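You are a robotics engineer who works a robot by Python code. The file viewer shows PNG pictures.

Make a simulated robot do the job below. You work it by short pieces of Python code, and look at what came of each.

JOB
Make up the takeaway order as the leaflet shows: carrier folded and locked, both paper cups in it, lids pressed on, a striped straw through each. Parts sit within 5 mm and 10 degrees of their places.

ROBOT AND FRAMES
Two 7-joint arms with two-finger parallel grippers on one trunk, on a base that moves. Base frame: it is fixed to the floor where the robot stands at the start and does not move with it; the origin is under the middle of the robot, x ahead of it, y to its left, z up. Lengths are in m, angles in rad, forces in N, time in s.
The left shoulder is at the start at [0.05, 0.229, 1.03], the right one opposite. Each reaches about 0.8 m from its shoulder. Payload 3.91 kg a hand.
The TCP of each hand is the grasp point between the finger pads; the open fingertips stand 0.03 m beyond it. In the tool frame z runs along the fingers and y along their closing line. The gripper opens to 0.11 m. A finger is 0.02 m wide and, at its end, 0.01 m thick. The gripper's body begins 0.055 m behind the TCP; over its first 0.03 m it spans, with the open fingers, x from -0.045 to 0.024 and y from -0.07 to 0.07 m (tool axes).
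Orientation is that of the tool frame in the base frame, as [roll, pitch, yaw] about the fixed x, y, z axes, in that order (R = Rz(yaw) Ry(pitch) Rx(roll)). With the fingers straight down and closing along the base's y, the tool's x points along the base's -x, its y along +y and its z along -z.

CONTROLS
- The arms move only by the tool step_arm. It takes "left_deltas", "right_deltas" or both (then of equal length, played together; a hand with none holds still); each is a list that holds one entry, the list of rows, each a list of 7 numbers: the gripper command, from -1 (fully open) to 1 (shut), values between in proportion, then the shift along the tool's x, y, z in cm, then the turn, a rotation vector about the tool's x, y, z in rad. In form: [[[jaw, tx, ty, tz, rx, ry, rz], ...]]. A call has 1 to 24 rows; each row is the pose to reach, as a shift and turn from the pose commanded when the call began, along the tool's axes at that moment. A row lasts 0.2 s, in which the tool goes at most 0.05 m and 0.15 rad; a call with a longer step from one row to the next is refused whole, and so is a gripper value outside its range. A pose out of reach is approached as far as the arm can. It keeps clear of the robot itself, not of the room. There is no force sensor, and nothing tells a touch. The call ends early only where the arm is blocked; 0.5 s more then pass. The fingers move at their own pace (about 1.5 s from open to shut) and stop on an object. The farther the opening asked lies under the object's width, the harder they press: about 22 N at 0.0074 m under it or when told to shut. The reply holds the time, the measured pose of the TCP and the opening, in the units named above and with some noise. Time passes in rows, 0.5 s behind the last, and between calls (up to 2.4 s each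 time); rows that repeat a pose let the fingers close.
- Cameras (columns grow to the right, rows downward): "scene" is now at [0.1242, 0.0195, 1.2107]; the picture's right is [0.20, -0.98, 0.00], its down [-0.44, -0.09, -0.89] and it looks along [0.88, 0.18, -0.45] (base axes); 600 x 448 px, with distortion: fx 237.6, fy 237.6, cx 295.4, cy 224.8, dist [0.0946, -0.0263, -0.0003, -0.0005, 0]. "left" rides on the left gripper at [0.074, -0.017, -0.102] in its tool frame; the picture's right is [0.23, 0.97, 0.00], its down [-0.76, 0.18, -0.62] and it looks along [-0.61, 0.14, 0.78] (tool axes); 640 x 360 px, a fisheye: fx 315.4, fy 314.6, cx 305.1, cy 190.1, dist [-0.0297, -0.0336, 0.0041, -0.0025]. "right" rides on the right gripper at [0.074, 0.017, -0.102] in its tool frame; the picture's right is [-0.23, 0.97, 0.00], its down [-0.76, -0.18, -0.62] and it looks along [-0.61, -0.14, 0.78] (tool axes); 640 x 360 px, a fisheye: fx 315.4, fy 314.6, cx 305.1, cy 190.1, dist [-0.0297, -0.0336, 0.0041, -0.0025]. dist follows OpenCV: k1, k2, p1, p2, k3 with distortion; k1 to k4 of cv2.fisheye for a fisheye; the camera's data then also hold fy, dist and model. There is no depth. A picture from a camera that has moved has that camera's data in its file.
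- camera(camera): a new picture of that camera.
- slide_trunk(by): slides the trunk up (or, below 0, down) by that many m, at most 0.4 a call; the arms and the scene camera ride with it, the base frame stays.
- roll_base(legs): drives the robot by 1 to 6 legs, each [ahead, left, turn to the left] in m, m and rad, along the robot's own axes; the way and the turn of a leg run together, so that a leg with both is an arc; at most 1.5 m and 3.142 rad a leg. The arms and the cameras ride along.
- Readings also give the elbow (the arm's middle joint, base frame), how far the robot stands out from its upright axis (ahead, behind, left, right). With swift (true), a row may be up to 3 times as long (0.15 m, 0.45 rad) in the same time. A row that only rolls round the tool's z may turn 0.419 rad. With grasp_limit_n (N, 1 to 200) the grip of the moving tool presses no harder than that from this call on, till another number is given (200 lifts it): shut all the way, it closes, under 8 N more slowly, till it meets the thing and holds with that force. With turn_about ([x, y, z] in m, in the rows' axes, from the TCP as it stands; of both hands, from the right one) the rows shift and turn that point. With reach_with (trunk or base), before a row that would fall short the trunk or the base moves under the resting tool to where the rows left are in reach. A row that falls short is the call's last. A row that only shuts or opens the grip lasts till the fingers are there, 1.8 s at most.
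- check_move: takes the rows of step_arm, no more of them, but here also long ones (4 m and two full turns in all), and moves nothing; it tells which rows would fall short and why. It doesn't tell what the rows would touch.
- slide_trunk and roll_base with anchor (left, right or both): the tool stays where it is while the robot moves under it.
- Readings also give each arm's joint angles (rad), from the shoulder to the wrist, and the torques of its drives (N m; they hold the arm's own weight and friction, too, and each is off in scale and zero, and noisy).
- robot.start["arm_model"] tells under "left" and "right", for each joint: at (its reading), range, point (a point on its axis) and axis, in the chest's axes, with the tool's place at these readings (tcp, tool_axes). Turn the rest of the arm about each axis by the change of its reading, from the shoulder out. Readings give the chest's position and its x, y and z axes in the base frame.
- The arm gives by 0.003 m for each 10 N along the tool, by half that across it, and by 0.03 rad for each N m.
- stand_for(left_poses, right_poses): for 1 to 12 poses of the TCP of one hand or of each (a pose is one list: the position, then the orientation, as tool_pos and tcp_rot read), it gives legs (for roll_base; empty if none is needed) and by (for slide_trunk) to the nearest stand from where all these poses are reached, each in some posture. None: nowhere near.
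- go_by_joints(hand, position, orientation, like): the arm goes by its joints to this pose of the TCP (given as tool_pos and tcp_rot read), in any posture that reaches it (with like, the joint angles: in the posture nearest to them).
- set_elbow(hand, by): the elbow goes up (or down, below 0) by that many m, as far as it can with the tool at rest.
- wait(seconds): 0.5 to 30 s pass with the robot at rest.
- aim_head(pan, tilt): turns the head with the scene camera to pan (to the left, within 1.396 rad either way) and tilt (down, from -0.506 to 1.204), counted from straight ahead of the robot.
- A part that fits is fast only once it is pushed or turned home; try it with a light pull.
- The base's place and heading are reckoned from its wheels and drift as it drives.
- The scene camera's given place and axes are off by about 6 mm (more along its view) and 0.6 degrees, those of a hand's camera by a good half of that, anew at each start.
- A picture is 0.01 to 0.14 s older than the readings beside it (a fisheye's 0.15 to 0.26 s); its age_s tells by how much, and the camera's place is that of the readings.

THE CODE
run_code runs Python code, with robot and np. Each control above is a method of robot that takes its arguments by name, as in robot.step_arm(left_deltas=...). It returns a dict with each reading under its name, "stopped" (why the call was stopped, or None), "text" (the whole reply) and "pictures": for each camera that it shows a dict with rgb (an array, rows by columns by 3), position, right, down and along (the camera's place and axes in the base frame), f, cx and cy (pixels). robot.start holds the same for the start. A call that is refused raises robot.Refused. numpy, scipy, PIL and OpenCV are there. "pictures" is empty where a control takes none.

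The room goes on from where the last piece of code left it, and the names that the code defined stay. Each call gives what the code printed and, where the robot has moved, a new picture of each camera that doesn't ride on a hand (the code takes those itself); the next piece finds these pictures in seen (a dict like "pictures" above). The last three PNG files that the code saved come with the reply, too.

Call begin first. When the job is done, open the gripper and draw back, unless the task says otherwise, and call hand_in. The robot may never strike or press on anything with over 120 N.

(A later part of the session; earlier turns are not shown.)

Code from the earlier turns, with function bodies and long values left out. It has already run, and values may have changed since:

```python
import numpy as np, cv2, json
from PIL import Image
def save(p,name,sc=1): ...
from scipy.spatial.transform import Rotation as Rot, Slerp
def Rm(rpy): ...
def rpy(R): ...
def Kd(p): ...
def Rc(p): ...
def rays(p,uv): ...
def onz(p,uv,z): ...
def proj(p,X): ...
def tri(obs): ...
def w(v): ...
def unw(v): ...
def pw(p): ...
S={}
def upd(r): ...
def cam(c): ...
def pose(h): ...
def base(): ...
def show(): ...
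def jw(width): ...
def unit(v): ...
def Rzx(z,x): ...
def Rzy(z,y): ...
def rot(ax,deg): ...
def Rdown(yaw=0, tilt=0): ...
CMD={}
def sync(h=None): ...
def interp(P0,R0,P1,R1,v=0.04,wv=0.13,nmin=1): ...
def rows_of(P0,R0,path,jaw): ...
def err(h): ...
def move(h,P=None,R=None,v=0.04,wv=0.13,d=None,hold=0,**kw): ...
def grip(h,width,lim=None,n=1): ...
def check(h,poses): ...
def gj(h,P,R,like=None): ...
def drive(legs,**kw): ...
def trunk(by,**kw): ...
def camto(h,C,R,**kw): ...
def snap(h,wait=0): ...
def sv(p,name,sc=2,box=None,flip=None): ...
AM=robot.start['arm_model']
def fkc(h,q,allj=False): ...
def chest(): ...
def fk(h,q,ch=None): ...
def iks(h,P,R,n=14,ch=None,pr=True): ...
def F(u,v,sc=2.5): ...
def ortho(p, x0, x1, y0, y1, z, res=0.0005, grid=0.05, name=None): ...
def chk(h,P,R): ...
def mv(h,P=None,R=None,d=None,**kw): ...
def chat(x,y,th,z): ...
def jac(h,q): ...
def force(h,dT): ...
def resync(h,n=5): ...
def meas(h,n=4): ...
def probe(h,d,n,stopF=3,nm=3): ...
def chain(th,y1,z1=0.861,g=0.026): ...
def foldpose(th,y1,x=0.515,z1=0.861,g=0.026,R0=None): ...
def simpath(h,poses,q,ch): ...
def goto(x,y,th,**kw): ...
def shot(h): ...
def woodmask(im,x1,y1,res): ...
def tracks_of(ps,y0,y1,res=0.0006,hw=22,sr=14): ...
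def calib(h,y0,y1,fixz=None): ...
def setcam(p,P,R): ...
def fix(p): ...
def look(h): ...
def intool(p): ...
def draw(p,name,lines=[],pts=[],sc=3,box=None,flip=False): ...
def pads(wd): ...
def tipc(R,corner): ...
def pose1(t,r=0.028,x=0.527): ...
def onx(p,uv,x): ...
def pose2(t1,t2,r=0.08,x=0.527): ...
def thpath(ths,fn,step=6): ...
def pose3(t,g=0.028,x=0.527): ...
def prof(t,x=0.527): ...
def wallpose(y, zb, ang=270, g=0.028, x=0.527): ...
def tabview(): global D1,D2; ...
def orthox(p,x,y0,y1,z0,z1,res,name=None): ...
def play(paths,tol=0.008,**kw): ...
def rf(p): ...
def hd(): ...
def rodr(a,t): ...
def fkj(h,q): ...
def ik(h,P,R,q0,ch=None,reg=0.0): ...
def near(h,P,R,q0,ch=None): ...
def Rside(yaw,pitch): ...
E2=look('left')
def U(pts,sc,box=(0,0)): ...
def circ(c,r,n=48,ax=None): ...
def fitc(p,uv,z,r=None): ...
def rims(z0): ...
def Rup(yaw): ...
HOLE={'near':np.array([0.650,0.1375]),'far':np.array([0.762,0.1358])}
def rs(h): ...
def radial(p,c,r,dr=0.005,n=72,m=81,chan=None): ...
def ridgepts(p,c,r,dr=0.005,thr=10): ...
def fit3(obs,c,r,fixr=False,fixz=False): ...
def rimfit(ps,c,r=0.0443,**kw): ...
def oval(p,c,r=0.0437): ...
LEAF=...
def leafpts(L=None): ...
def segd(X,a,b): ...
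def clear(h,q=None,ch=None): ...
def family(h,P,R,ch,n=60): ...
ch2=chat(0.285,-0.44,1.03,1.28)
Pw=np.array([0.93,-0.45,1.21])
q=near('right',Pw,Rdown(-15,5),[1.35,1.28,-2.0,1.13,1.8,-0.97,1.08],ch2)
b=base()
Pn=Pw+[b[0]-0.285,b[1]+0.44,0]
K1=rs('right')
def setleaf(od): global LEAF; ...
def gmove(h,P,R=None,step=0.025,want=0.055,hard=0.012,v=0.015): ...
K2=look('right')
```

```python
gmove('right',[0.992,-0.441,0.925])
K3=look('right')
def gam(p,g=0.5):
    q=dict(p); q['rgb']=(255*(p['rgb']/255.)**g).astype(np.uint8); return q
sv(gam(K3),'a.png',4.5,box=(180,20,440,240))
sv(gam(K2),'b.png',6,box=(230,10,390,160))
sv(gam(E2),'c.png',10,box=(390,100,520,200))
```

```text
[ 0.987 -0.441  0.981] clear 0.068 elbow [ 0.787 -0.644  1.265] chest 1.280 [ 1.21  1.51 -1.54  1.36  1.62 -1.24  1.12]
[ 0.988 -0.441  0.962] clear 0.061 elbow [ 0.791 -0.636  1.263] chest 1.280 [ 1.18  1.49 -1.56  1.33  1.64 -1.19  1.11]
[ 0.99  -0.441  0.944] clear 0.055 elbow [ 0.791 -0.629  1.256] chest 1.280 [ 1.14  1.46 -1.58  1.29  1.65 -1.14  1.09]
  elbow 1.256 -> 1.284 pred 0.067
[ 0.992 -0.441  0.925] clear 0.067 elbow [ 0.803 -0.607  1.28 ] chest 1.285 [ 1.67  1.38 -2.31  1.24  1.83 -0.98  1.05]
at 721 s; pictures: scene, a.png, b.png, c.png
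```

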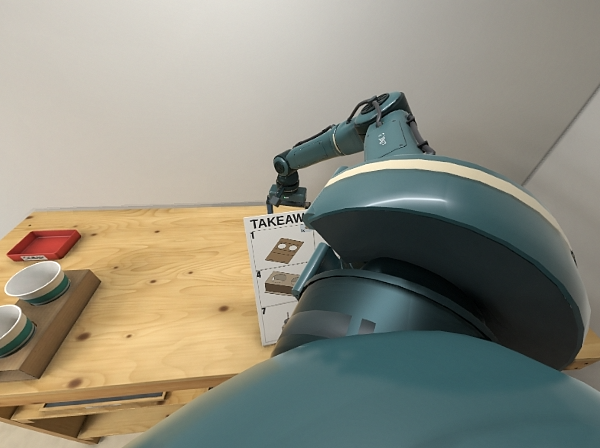

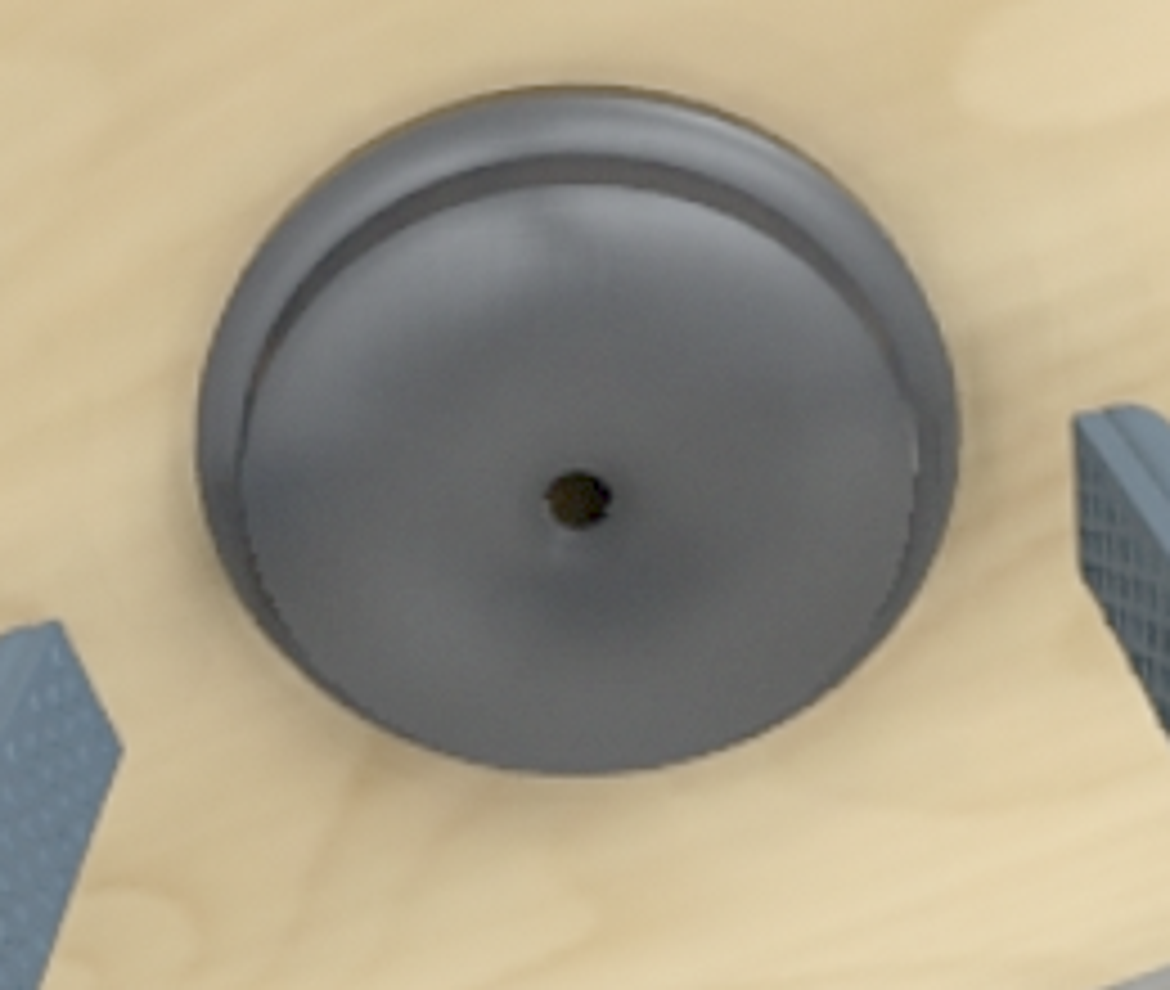

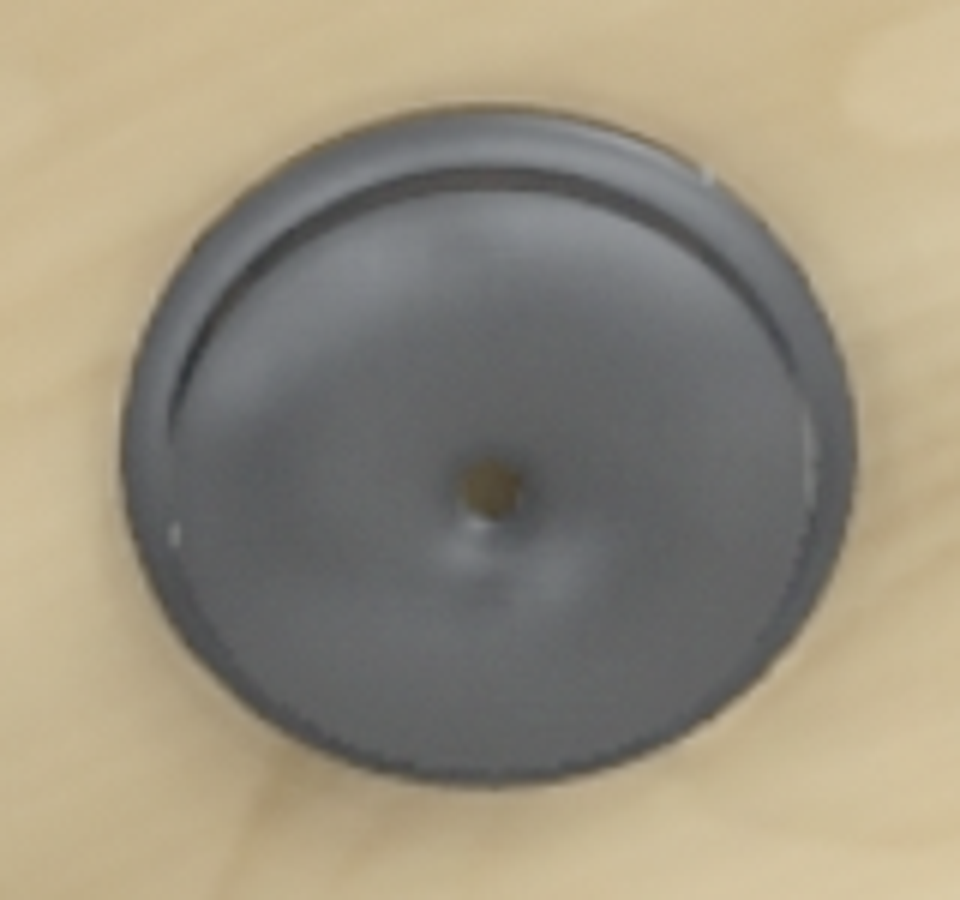

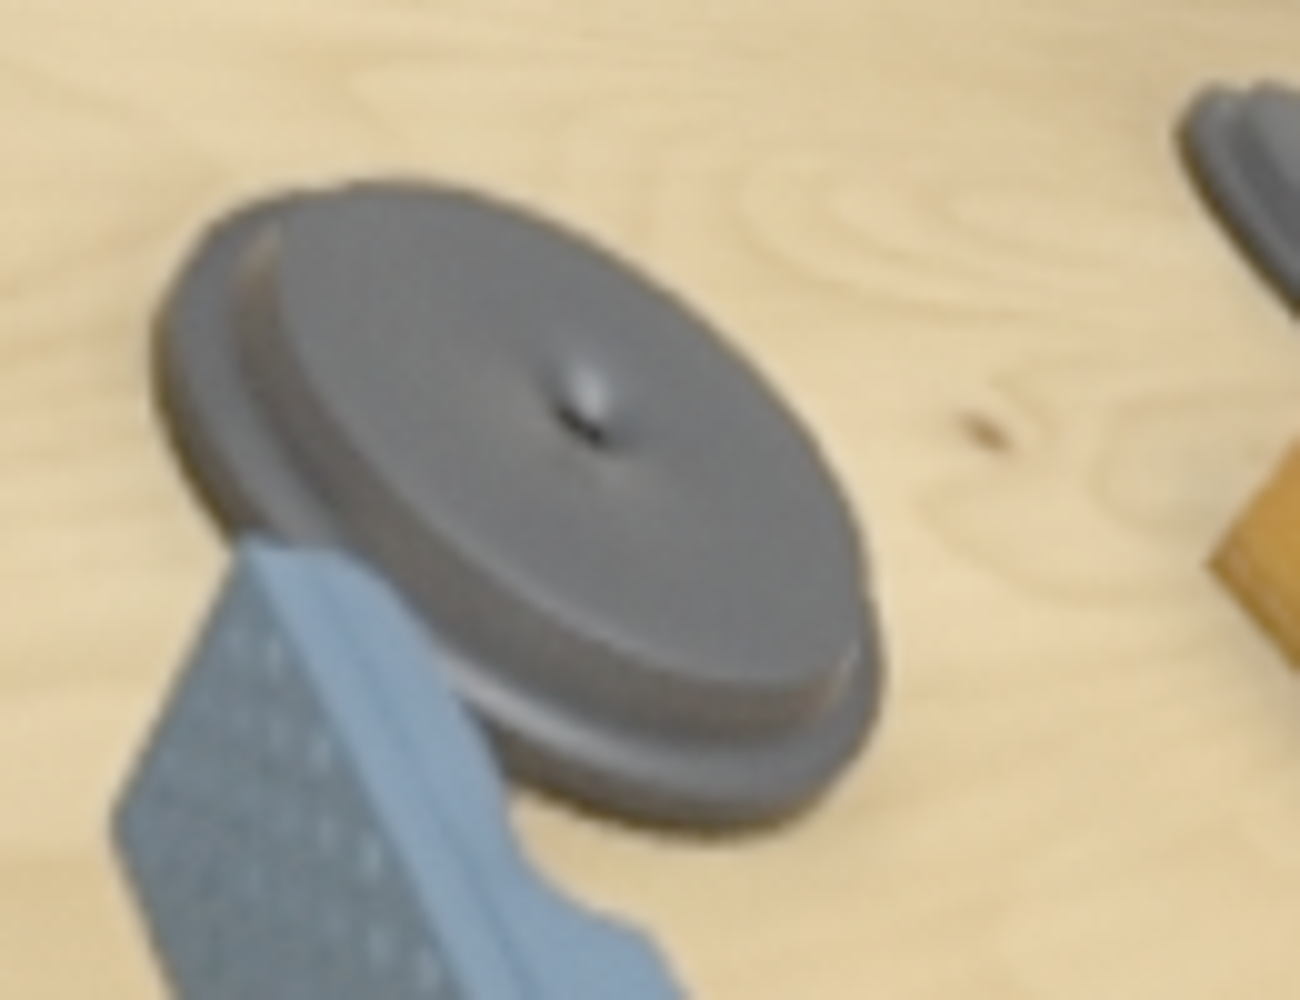

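```python
b3=(180,20);b2=(230,10)
out3=U([(198,420),(225,310),(300,195),(420,118),(570,85),(720,110),(850,200),(930,310),(960,420)],4.5,b3)
top3=U([(246,440),(275,350),(350,260),(450,202),(580,183),(700,203),(810,268),(885,360),(914,450),(900,570),(258,560)],4.5,b3)
foot3=U([(265,345),(330,255),(440,182),(580,154),(720,178),(830,255),(890,340)],4.5,b3)
print('hole',tri([(K3,U([(578,500)],4.5,b3)[0]),(K2,U([(491,490)],6,b2)[0])]))
for z in (0.860,0.862,0.864): print('out',z,fitc(K3,out3,z))
for z in (0.866,0.868,0.870): print('foot',z,fitc(K3,foot3,z))
for z in (0.872,0.874,0.876,0.878): print('top',z,fitc(K3,top3,z),onz(K3,U([(578,500),(545,500),(611,500)],4.5,b3),z)[:,:2].ravel())
# oblique view from the left camera
bE=(390,100)
outE=U([(155,350),(170,440),(215,520),(520,790),(620,825),(720,838),(800,820),(855,770)],10,bE)
topE=U([(282,230),(290,320),(340,420),(430,520),(560,615),(690,670),(790,680),(850,640),(865,560),(810,440),(690,310),(550,220),(410,180),(320,190)],10,bE)
footE=U([(238,290),(250,380),(310,480),(400,570),(520,670),(650,730),(760,745),(830,715)],10,bE)
print(fitc(E2,outE,0.860))
for z in (0.866,0.868,0.870): print('footE',z,fitc(E2,footE,z))
for z in (0.874,0.876,0.878): print('topE',z,fitc(E2,topE,z))
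```

```text
hole (array([ 0.9893, -0.4386,  0.8814]), [0.0004, 0.0004])
out 0.86 (array([ 0.9944, -0.4415,  0.0488]), np.float64(0.0007725941916965559))
out 0.862 (array([ 0.9935, -0.441 ,  0.0482]), np.float64(0.0007630483237756613))
out 0.864 (array([ 0.9926, -0.4406,  0.0476]), np.float64(0.000753502456027691))
foot 0.866 (array([ 0.9941, -0.4411,  0.0418]), np.float64(0.0003243743236100438))
foot 0.868 (array([ 0.9932, -0.4407,  0.0412]), np.float64(0.0003202122064930868))
foot 0.87 (array([ 0.9922, -0.4402,  0.0407]), np.float64(0.00031605008937658774))
top 0.872 (array([ 0.9947, -0.4416,  0.0407]), np.float64(0.00040382799334155034)) [ 0.9936 -0.4412  0.9917 -0.4446  0.9954 -0.4377]
top 0.874 (array([ 0.9937, -0.4411,  0.0401]), np.float64(0.000398438944997033)) [ 0.9926 -0.4407  0.9908 -0.4441  0.9944 -0.4373]
top 0.876 (array([ 0.9927, -0.4406,  0.0396]), np.float64(0.0003930498965090262)) [ 0.9917 -0.4402  0.9899 -0.4436  0.9935 -0.4368]
top 0.878 (array([ 0.9918, -0.4401,  0.039 ]), np.float64(0.00038766084812073137)) [ 0.9907 -0.4397  0.989  -0.4431  0.9925 -0.4364]
(array([ 0.9977, -0.4343,  0.0482]), np.float64(0.0005501840435423594))
footE 0.866 (array([ 0.9999, -0.4389,  0.0429]), np.float64(0.0010098264753579805))
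footE 0.868 (array([ 0.9982, -0.4358,  0.0424]), np.float64(0.000998535701214165))
footE 0.87 (array([ 0.9966, -0.4326,  0.0419]), np.float64(0.0009872449272433845))
topE 0.874 (array([ 0.9988, -0.4351,  0.0393]), np.float64(0.0004809840873098367))
topE 0.876 (array([ 0.9971, -0.4318,  0.0388]), np.float64(0.000475354472953958))
topE 0.878 (array([ 0.9953, -0.4286,  0.0383]), np.float64(0.0004697248585538924))
at 721 s; pictures: none, as the robot has not moved
```

```python
d=K3['P']-CMD['right'][0]; print(d,K3['R'][:,2])
Rl=Rot.from_matrix(CMD['right'][1]@K3['R'].T).as_matrix()@Rdown(-15)
move('right',np.array([0.9933,-0.4408,0.897])-d,Rl,v=0.01)
print(clear('right'))
probe('right',[0,0,-0.001],9,stopF=1.8,nm=2)
```

```text
[-0.0006 -0.0006 -0.    ] [-0.0027  0.0005 -1.    ]
0.05585269166979374
0 cmd [ 0.9939 -0.4402  0.896 ] meas [ 0.9934 -0.44    0.8949] fk [ 0.9948 -0.44    0.8963] F [-0.2  0.   0.6]
1 cmd [ 0.9939 -0.4402  0.895 ] meas [ 0.9925 -0.4385  0.8937] fk [ 0.995  -0.4402  0.8955] F [-0.5 -0.5  1.2]
2 cmd [ 0.9939 -0.4402  0.894 ] meas [ 0.9929 -0.4397  0.8939] fk [ 0.9947 -0.4407  0.894 ] F [-0. -0.  0.]
3 cmd [ 0.9939 -0.4402  0.893 ] meas [ 0.9928 -0.4397  0.8927] fk [ 0.9946 -0.4406  0.8928] F [-0.4 -0.7  0.7]
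4 cmd [ 0.9939 -0.4402  0.892 ] meas [ 0.9942 -0.4405  0.8917] fk [ 0.9946 -0.4417  0.892 ] F [ 0.7  0.1 -0.3]
5 cmd [ 0.9939 -0.4402  0.891 ] meas [ 0.9938 -0.4418  0.8904] fk [ 0.9946 -0.4411  0.8904] F [-0.3  0.7  0.1]
6 cmd [ 0.9939 -0.4402  0.89  ] meas [ 0.9938 -0.4418  0.8903] fk [ 0.9947 -0.4409  0.8903] F [0.4 0.1 2.1]
at 733 s; pictures: scene
```

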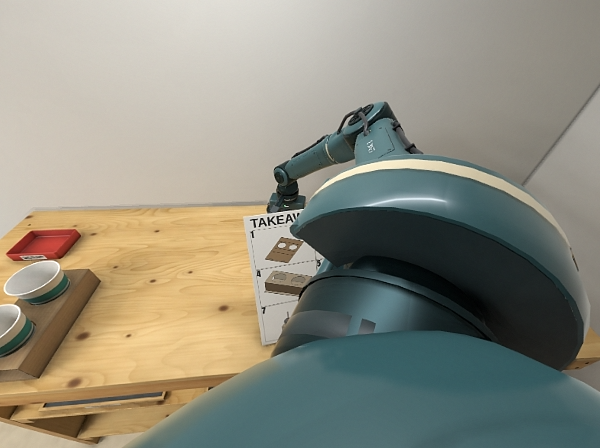

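```python
move('right',d=[0,0,0.0018])
grip('right',0.0,lim=5)
for i in range(4): upd(robot.wait(seconds=0.7)); print(S['right_gripper_width'],end=' ')
Ka=look('right')
move('right',d=[0,0,0.012],v=0.003)
Kb=look('right'); print(S['right_gripper_width'],Ka['P'])
def lidlines(zb=0.031): return [circ([0,0,zb],0.048),circ([0,0,zb-0.015],0.0395),circ([0,0,zb-0.015],0.0038)]
a=draw(intool(gam(Ka)),None,lidlines(),sc=2.5,box=(160,20,460,260)); b=draw(intool(gam(Kb)),None,lidlines(),sc=2.5,box=(160,20,460,260))
Image.fromarray(np.hstack([np.array(a),np.array(b)])).save('a.png')
```

```text
right width 0.0961
0.096 0.096 0.096 0.096 0.096 [ 0.9935 -0.4405  0.8904]
at 740 s; pictures: scene, a.png
```

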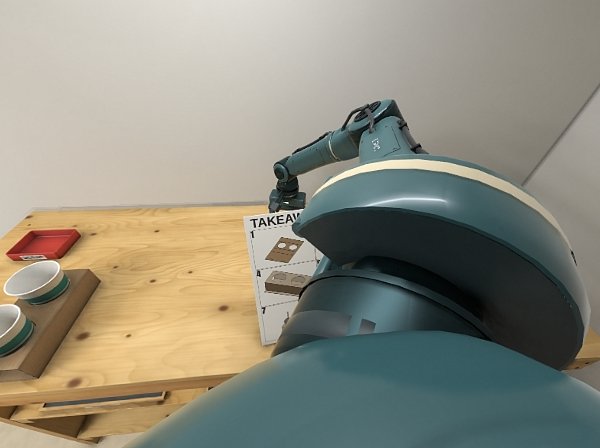

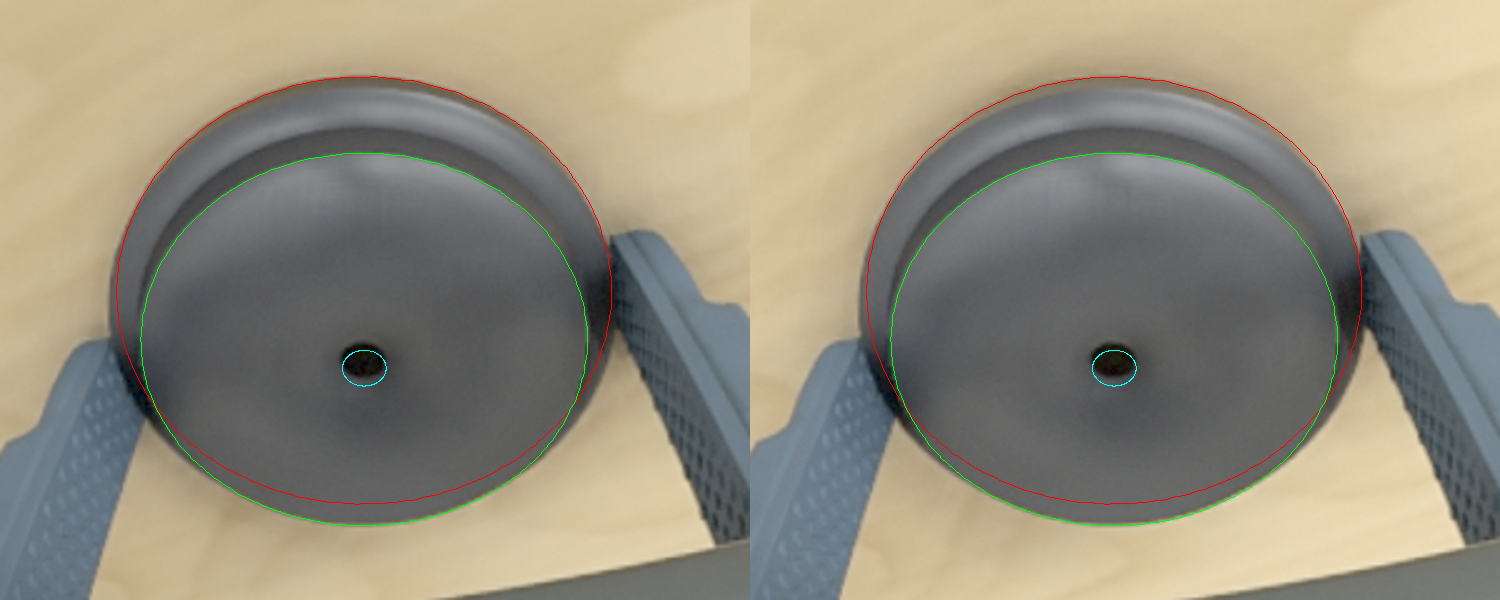

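```python
gmove('right',[0.99,-0.441,1.05],step=0.05,v=0.02,want=0.04)
mv('right',[0.96,-0.441,1.21],Rdown(-15),v=0.025); print(clear('right'),w(S['right_elbow']))
goto(0.215,0.11,1.02)
show()
```

```text
[ 0.993 -0.44   0.953] clear 0.070 elbow [ 0.795 -0.626  1.276] chest 1.284 [ 1.62  1.45 -2.12  1.3   1.72 -1.1   1.1 ]
[ 0.991 -0.441  1.001] clear 0.082 elbow [ 0.789 -0.645  1.279] chest 1.284 [ 1.71  1.52 -2.02  1.37  1.64 -1.26  1.12]
[ 0.99  -0.441  1.05 ] clear 0.090 elbow [ 0.78  -0.655  1.283] chest 1.284 [ 1.78  1.56 -1.92  1.42  1.59 -1.42  1.13]
0.10001579046152834 [ 0.7811 -0.66    1.2903]
base [0.2243 0.1095 1.018 ]
left [0.2321 0.6245 1.1781] z [0.7137 0.6785 0.1739] y [-0.6889  0.7249 -0.0009] w 0.1 elb [-0.1594  0.355   1.0726] q [-0.28  0.82  0.01  2.37 -0.43 -0.32  1.18]
right [0.8943 0.1002 1.2095] z [-0.0011 -0.0001 -1.    ] y [ 0.2594  0.9658 -0.0004] w 0.096 elb [ 0.7168 -0.1167  1.2903] q [ 1.96  1.56 -1.59  1.5   1.55 -1.94  1.21]
base [0.2243 0.1095 1.018 ] chest [0.2198 0.1065 1.2822] t 748.5 out [0.491, 0.295, 0.529, 0.625]
at 749 s; pictures: scene
```

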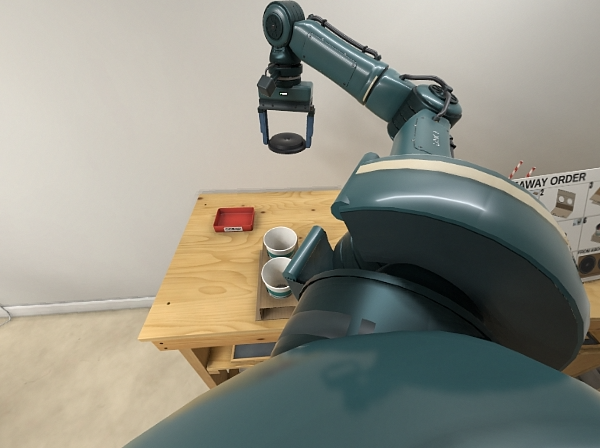

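```python
import inspect
show()
print(HOLE)
```

```text
left [0.2321 0.6245 1.1781] z [0.7137 0.6785 0.1739] y [-0.6889  0.7249 -0.0009] w 0.1 elb [-0.1594  0.355   1.0726] q [-0.28  0.82  0.01  2.37 -0.43 -0.32  1.18]
right [0.8943 0.1002 1.2095] z [-0.0011 -0.0001 -1.    ] y [ 0.2594  0.9658 -0.0004] w 0.096 elb [ 0.7168 -0.1167  1.2903] q [ 1.96  1.56 -1.59  1.5   1.55 -1.94  1.21]
base [0.2243 0.1095 1.018 ] chest [0.2198 0.1065 1.2822] t 748.5 out [0.491, 0.295, 0.529, 0.625]
{'near': array([0.65  , 0.1375]), 'far': array([0.762 , 0.1358])}
at 749 s; pictures: none, as the robot has not moved
```

```python
ps=cam('scene'); sv(ps,'a.png',2)
p=look('right'); 
draw(p,'b.png',[circ([0.65,0.1376,0.972],0.0443),circ([0.762,0.134,0.972],0.0443)],sc=2)
pl=look('left'); sv(pl,'c.png',2)
```

```text
at 750 s; pictures: scene, a.png, b.png, c.png
```

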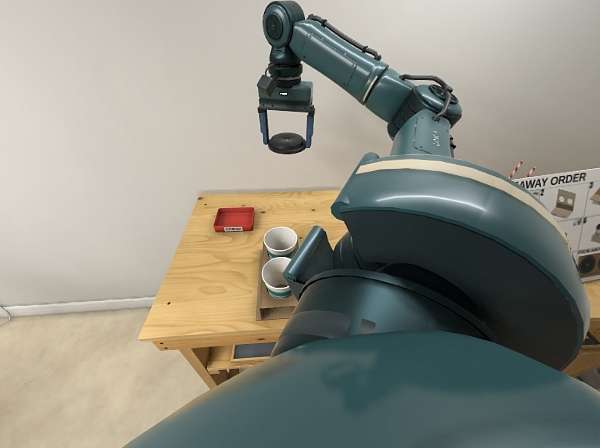

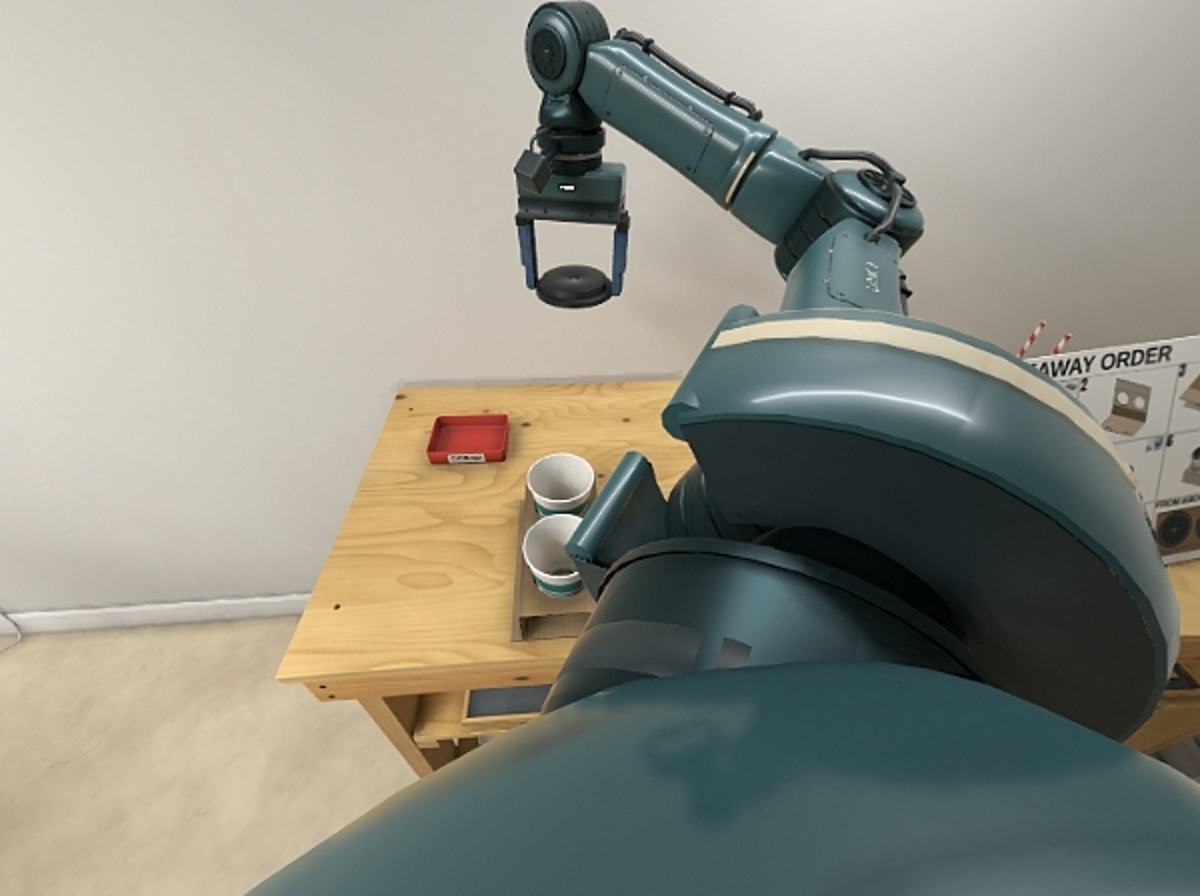

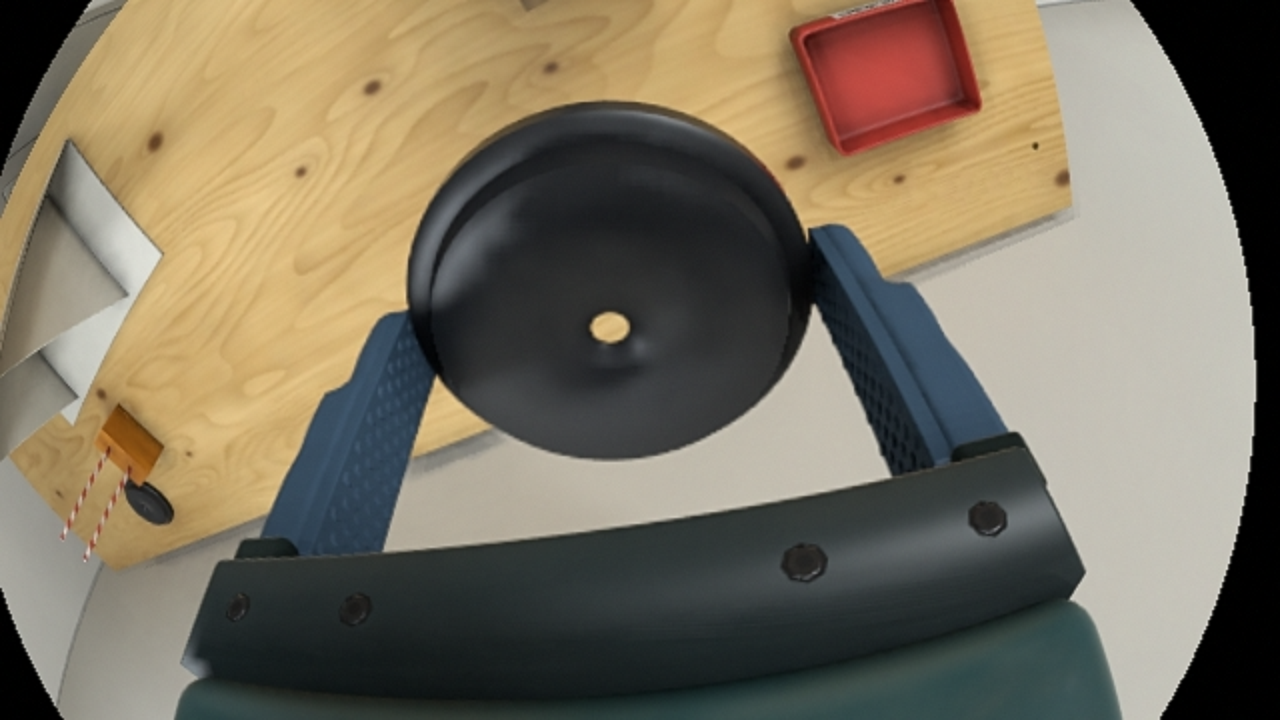

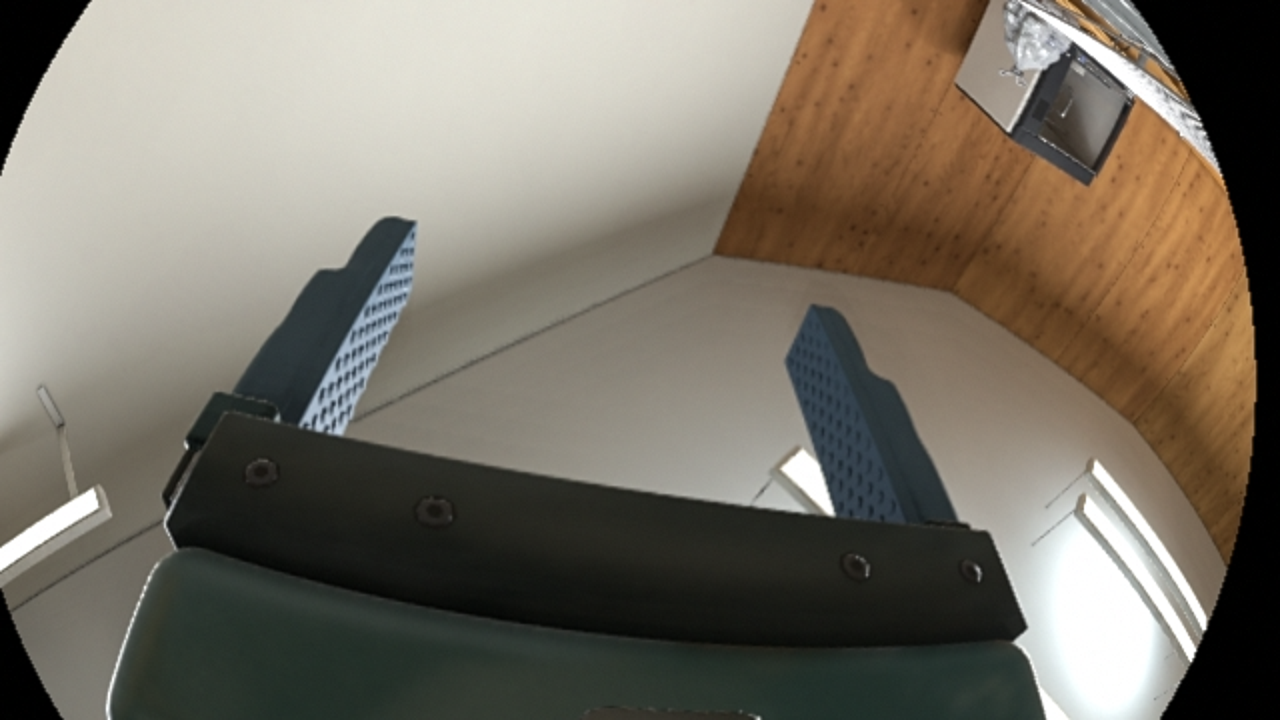

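```python
ok=mv('right',[0.80,0.09,1.20],Rdown(0),v=0.03); show()
if ok:
    goto(*base()[:2],0.0,anchor='right'); show()
    upd(robot.aim_head(pan=0.0,tilt=0.75))
```

```text
left [0.2332 0.6251 1.1771] z [0.7162 0.6767 0.171 ] y [-0.6867  0.7269 -0.0007] w 0.1 elb [-0.1594  0.355   1.0726] q [-0.28  0.82  0.01  2.37 -0.43 -0.32  1.18]
right [0.8014 0.0899 1.2011] z [ 0.004   0.0036 -1.    ] y [0.0014 1.     0.0036] w 0.096 elb [ 0.6854 -0.1604  1.2701] q [ 1.95  1.75 -1.53  1.93  1.66 -1.98  1.22]
base [0.2242 0.1099 1.018 ] chest [0.2213 0.1076 1.2829] t 751.4 out [0.491, 0.295, 0.529, 0.589]
base [0.2179 0.1074 0.002 ]
left [0.6644 0.3737 1.1762] z [ 0.9543 -0.2446  0.1719] y [ 0.2484  0.9686 -0.0009] w 0.1 elb [0.2259 0.5632 1.0709] q [-0.28  0.82  0.01  2.37 -0.43 -0.32  1.18]
right [0.8    0.0951 1.2012] z [ 0.001  -0.0004 -1.    ] y [-0.0076  1.     -0.0004] w 0.096 elb [ 0.578  -0.1026  1.345 ] q [ 1.78  0.01 -1.6   0.77  1.74 -1.7   0.77]
base [0.2179 0.1074 0.002 ] chest [0.2213 0.1077 1.2826] t 760.0 out [0.628, 0.295, 0.529, 0.295]
at 762 s; pictures: scene
```

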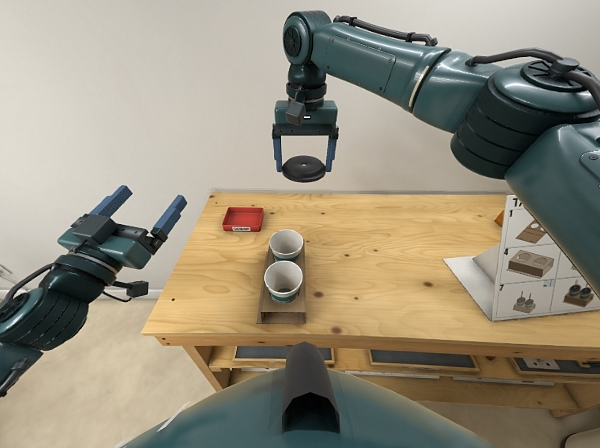

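```python
print([ (j['range']) for j in robot.start['arm_model']['left']['joints']] if 'joints' in robot.start['arm_model']['left'] else robot.start['arm_model']['left'].keys())
rs('right')
ok=mv('right',[0.74,0.01,1.07],Rdown(0),v=0.03); show()
upd(robot.wait(seconds=0.5))
p1=look('right'); draw(p1,'b.png',[circ([0.65,0.1376,0.972],0.0443),circ([0.762,0.134,0.972],0.0443)],sc=2)
```

```text
dict_keys(['at', 'range', 'point', 'axis', 'slides', 'tcp', 'tool_axes'])
left [0.6644 0.3737 1.1761] z [ 0.9543 -0.2446  0.1719] y [ 0.2484  0.9686 -0.0009] w 0.1 elb [0.2266 0.5617 1.0738] q [-0.28  0.81  0.01  2.36 -0.44 -0.31  1.18]
right [0.7415 0.0101 1.0684] z [ 0.001  -0.0004 -1.    ] y [-0.0056  1.     -0.0004] w 0.096 elb [ 0.5663 -0.2311  1.2884] q [ 1.58  0.44 -1.67  1.43  1.6  -1.48  1.  ]
base [0.2179 0.1074 0.002 ] chest [0.2213 0.1085 1.2859] t 764.0 out [0.566, 0.295, 0.527, 0.406]
at 765 s; pictures: scene, b.png
```

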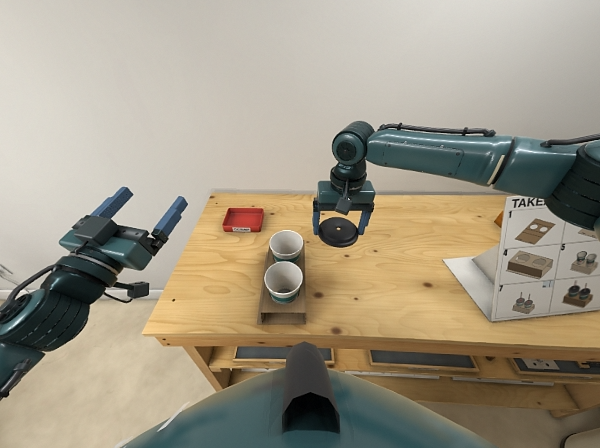

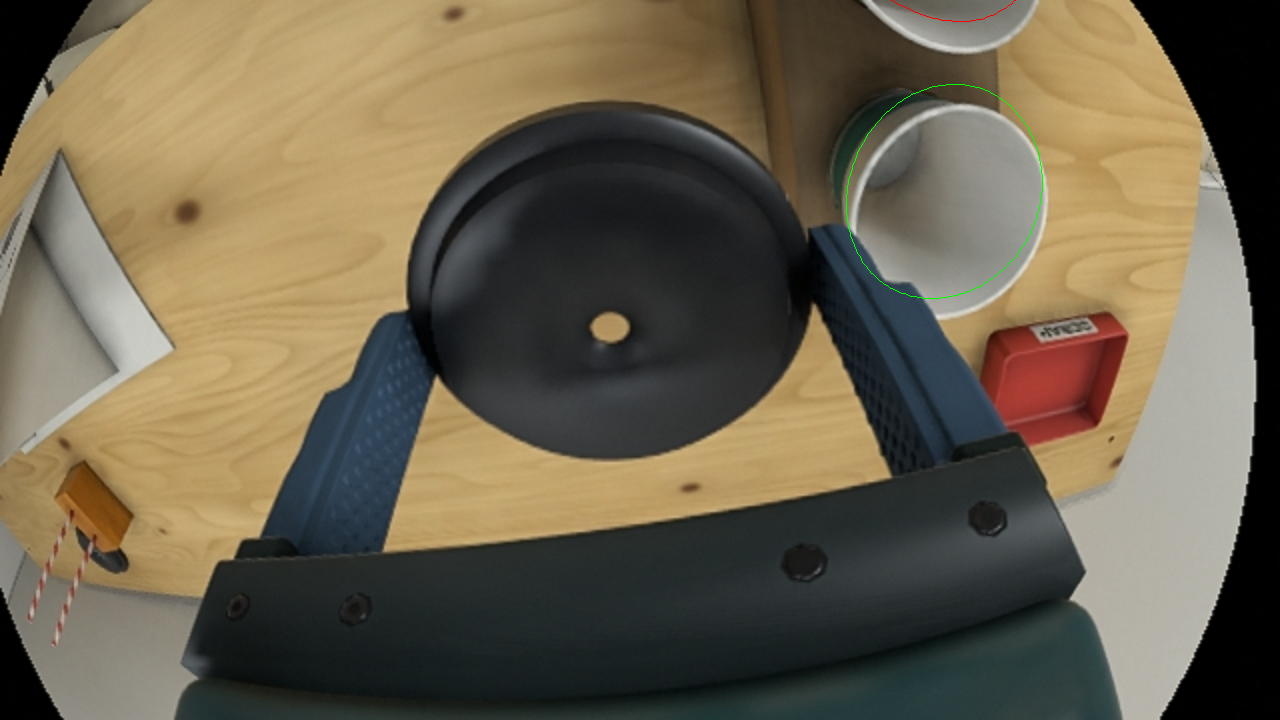

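```python
x=rimfit([p1],np.array([0.772,0.139,0.972]),fixr=True)
x=rimfit([p1],np.array([0.772,0.139,0.972]),fixz=True)
print(AM['left']['range'])
for yaw in (-60,-75):
    print(yaw); iks('left',[0.772-0.15*np.cos(np.radians(yaw)),0.139-0.15*np.sin(np.radians(yaw)),0.985],Rside(yaw,0))
```

```text
rim [0.7709 0.1363 0.9719 0.0443] res 0.00008 [57]
rim [0.7708 0.1363 0.972  0.0443] res 0.00009 [57]
[[-1.15192, 2.96706], [-0.40143, 2.56563], [-2.56563, 2.56563], [0.03491, 2.51327], [-2.86234, 2.86234], [-2.00713, 2.00713], [-3.00197, 3.00197]]
-60
[ 0.07  0.49 -0.22  1.58 -1.05  0.86 -1.61] margin 0.89 elbow [0.31 0.48 1.01]
[ 0.04  0.28  0.01  1.58  1.82 -1.06  1.63] margin 0.68 elbow [0.3  0.42 0.99]
[ 1.09  0.95 -1.93  1.58 -2.29 -0.75  0.26] margin 0.58 elbow [0.44 0.58 1.19]
-75
[ 0.44  0.6  -0.54  1.18 -0.75  1.14 -1.78] margin 0.86 elbow [0.39 0.51 1.06]
[ 0.35  0.35 -0.1   1.18  1.95 -1.36  1.52] margin 0.64 elbow [0.39 0.44 1.02]
[ 1.26  0.76 -2.14  1.19 -2.5  -1.1   0.62] margin 0.36 elbow [0.49 0.54 1.2 ]
[ 1.42 -0.09  2.53  1.19 -0.96 -1.99  0.48] margin 0.02 elbow [0.57 0.32 1.22]
at 765 s; pictures: none, as the robot has not moved
```

```python
R=Rside(-65,0); P=[0.66,0.37,1.14]
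q=near('left',P,R,[0.07,0.49,-0.22,1.58,-1.05,0.86,-1.61])
gj('left',P,R,q); show()
ok=mv('left',[0.69,0.31,1.0],R,v=0.03); show()
upd(robot.wait(seconds=0.5))
pl=look('left'); draw(pl,'c.png',[circ([0.659,0.14,0.972],0.0443),circ([0.7708,0.1363,0.972],0.0443)],sc=2)
```

```text
like [-0.01  0.85  0.08  1.85 -0.85  1.   -1.29] err 0.000 margin 0.66 elbow [0.29 0.57 1.08]
code115:3: UserWarning: Gimbal lock detected. Setting third angle to zero since it is not possible to uniquely determine all angles.
  gj('left',P,R,q); show()
left [0.6597 0.3698 1.1412] z [ 0.4216 -0.9068  0.0016] y [-0.9068 -0.4216  0.0008] w 0.1 elb [0.287  0.6092 1.1375] q [ 0.    1.09 -0.11  1.85 -0.53  0.85 -1.52]
right [0.7415 0.0101 1.0687] z [ 0.001  -0.0004 -1.    ] y [-0.0056  1.     -0.0004] w 0.096 elb [ 0.5646 -0.2278  1.2878] q [ 1.6   0.43 -1.69  1.43  1.61 -1.47  1.  ]
base [0.2179 0.1074 0.002 ] chest [0.2196 0.108  1.2827] t 768.7 out [0.566, 0.295, 0.571, 0.406]
left [0.6904 0.3092 1.0008] z [ 0.4225 -0.9064  0.0032] y [-0.9064 -0.4225  0.002 ] w 0.1 elb [0.3219 0.542  1.0536] q [ 0.15  0.74 -0.38  1.54 -0.72  0.9  -1.74]
right [0.7416 0.0101 1.0688] z [ 0.001  -0.0004 -1.    ] y [-0.0056  1.     -0.0004] w 0.096 elb [ 0.5646 -0.2278  1.2878] q [ 1.6   0.43 -1.69  1.43  1.61 -1.47  1.  ]
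base [0.2179 0.1074 0.002 ] chest [0.2196 0.108  1.2827] t 770.3 out [0.566, 0.295, 0.501, 0.406]
at 771 s; pictures: scene, c.png
```

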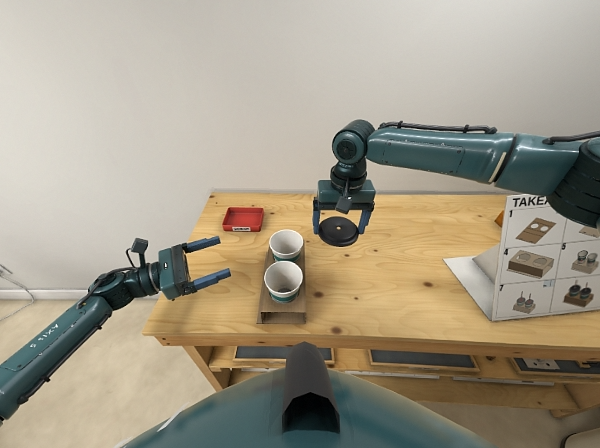

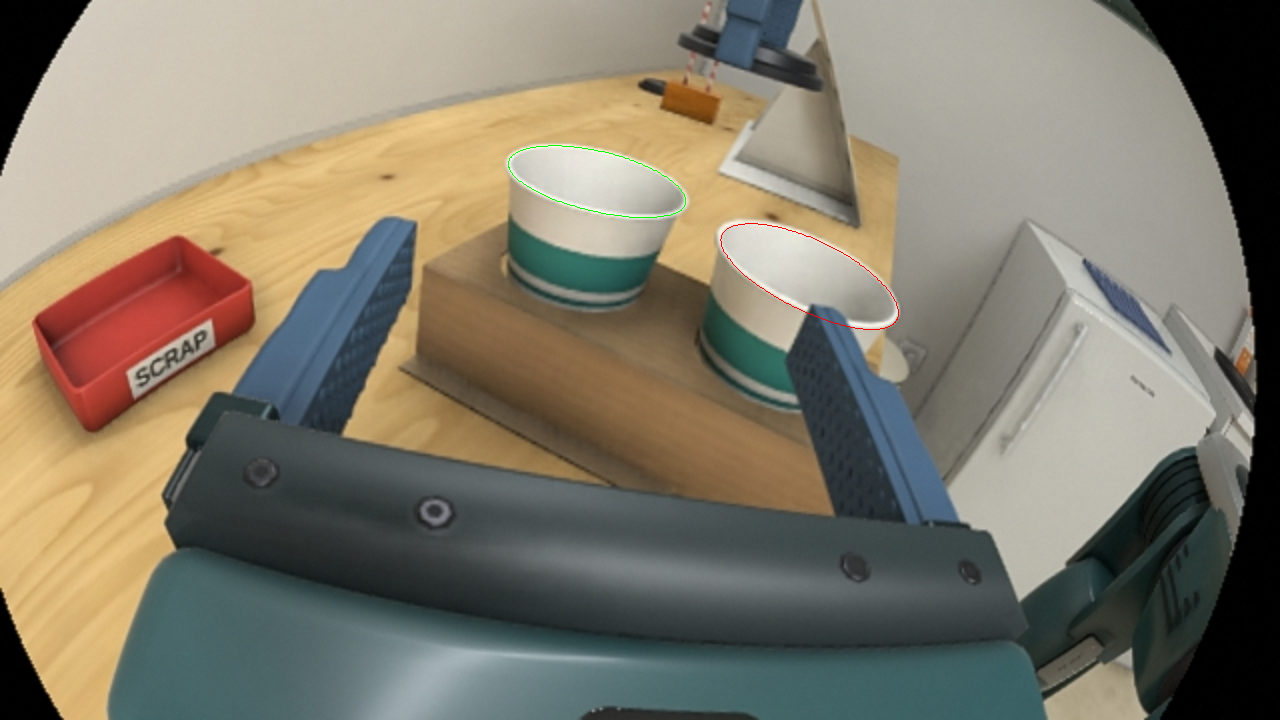

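```python
FAR=np.array([0.7708,0.1363,0.972])
mv('left',[0.70,0.285,0.965],Rside(-65,0),v=0.02)
mv('right',[FAR[0],FAR[1],1.07],Rdown(0),v=0.02)
mv('right',[FAR[0],FAR[1],1.018],Rdown(0),v=0.01); show()
upd(robot.wait(seconds=0.5))
def lidw(h='right',zb=0.031):
    P,R=pose(h); return [P+L@R.T for L in lidlines(zb)]
pl=look('left'); draw(pl,'c.png',[circ(FAR,0.0455)]+lidw(),sc=5,box=(180,0,420,150))
sv(pl,'d.png',5,box=(180,0,420,150))
p2=look('right'); draw(p2,'b.png',[circ(FAR,0.0455)]+lidw(),sc=4,box=(170,0,450,250))
```

```text
left [0.6991 0.2847 0.9655] z [ 0.4207 -0.9072  0.0009] y [-0.9072 -0.4207  0.0016] w 0.1 elb [0.3352 0.5166 1.0374] q [ 0.2   0.65 -0.45  1.42 -0.73  0.9  -1.82]
right [0.7693 0.1365 1.0186] z [ 0.001  -0.0004 -1.    ] y [-0.0056  1.     -0.0004] w 0.096 elb [ 0.5815 -0.0928  1.2582] q [ 1.49 -0.02 -1.71  0.92  1.6  -1.41  0.94]
base [0.2179 0.1074 0.002 ] chest [0.2196 0.108  1.2822] t 775.7 out [0.597, 0.295, 0.478, 0.295]
at 777 s; pictures: scene, c.png, d.png, b.png
```

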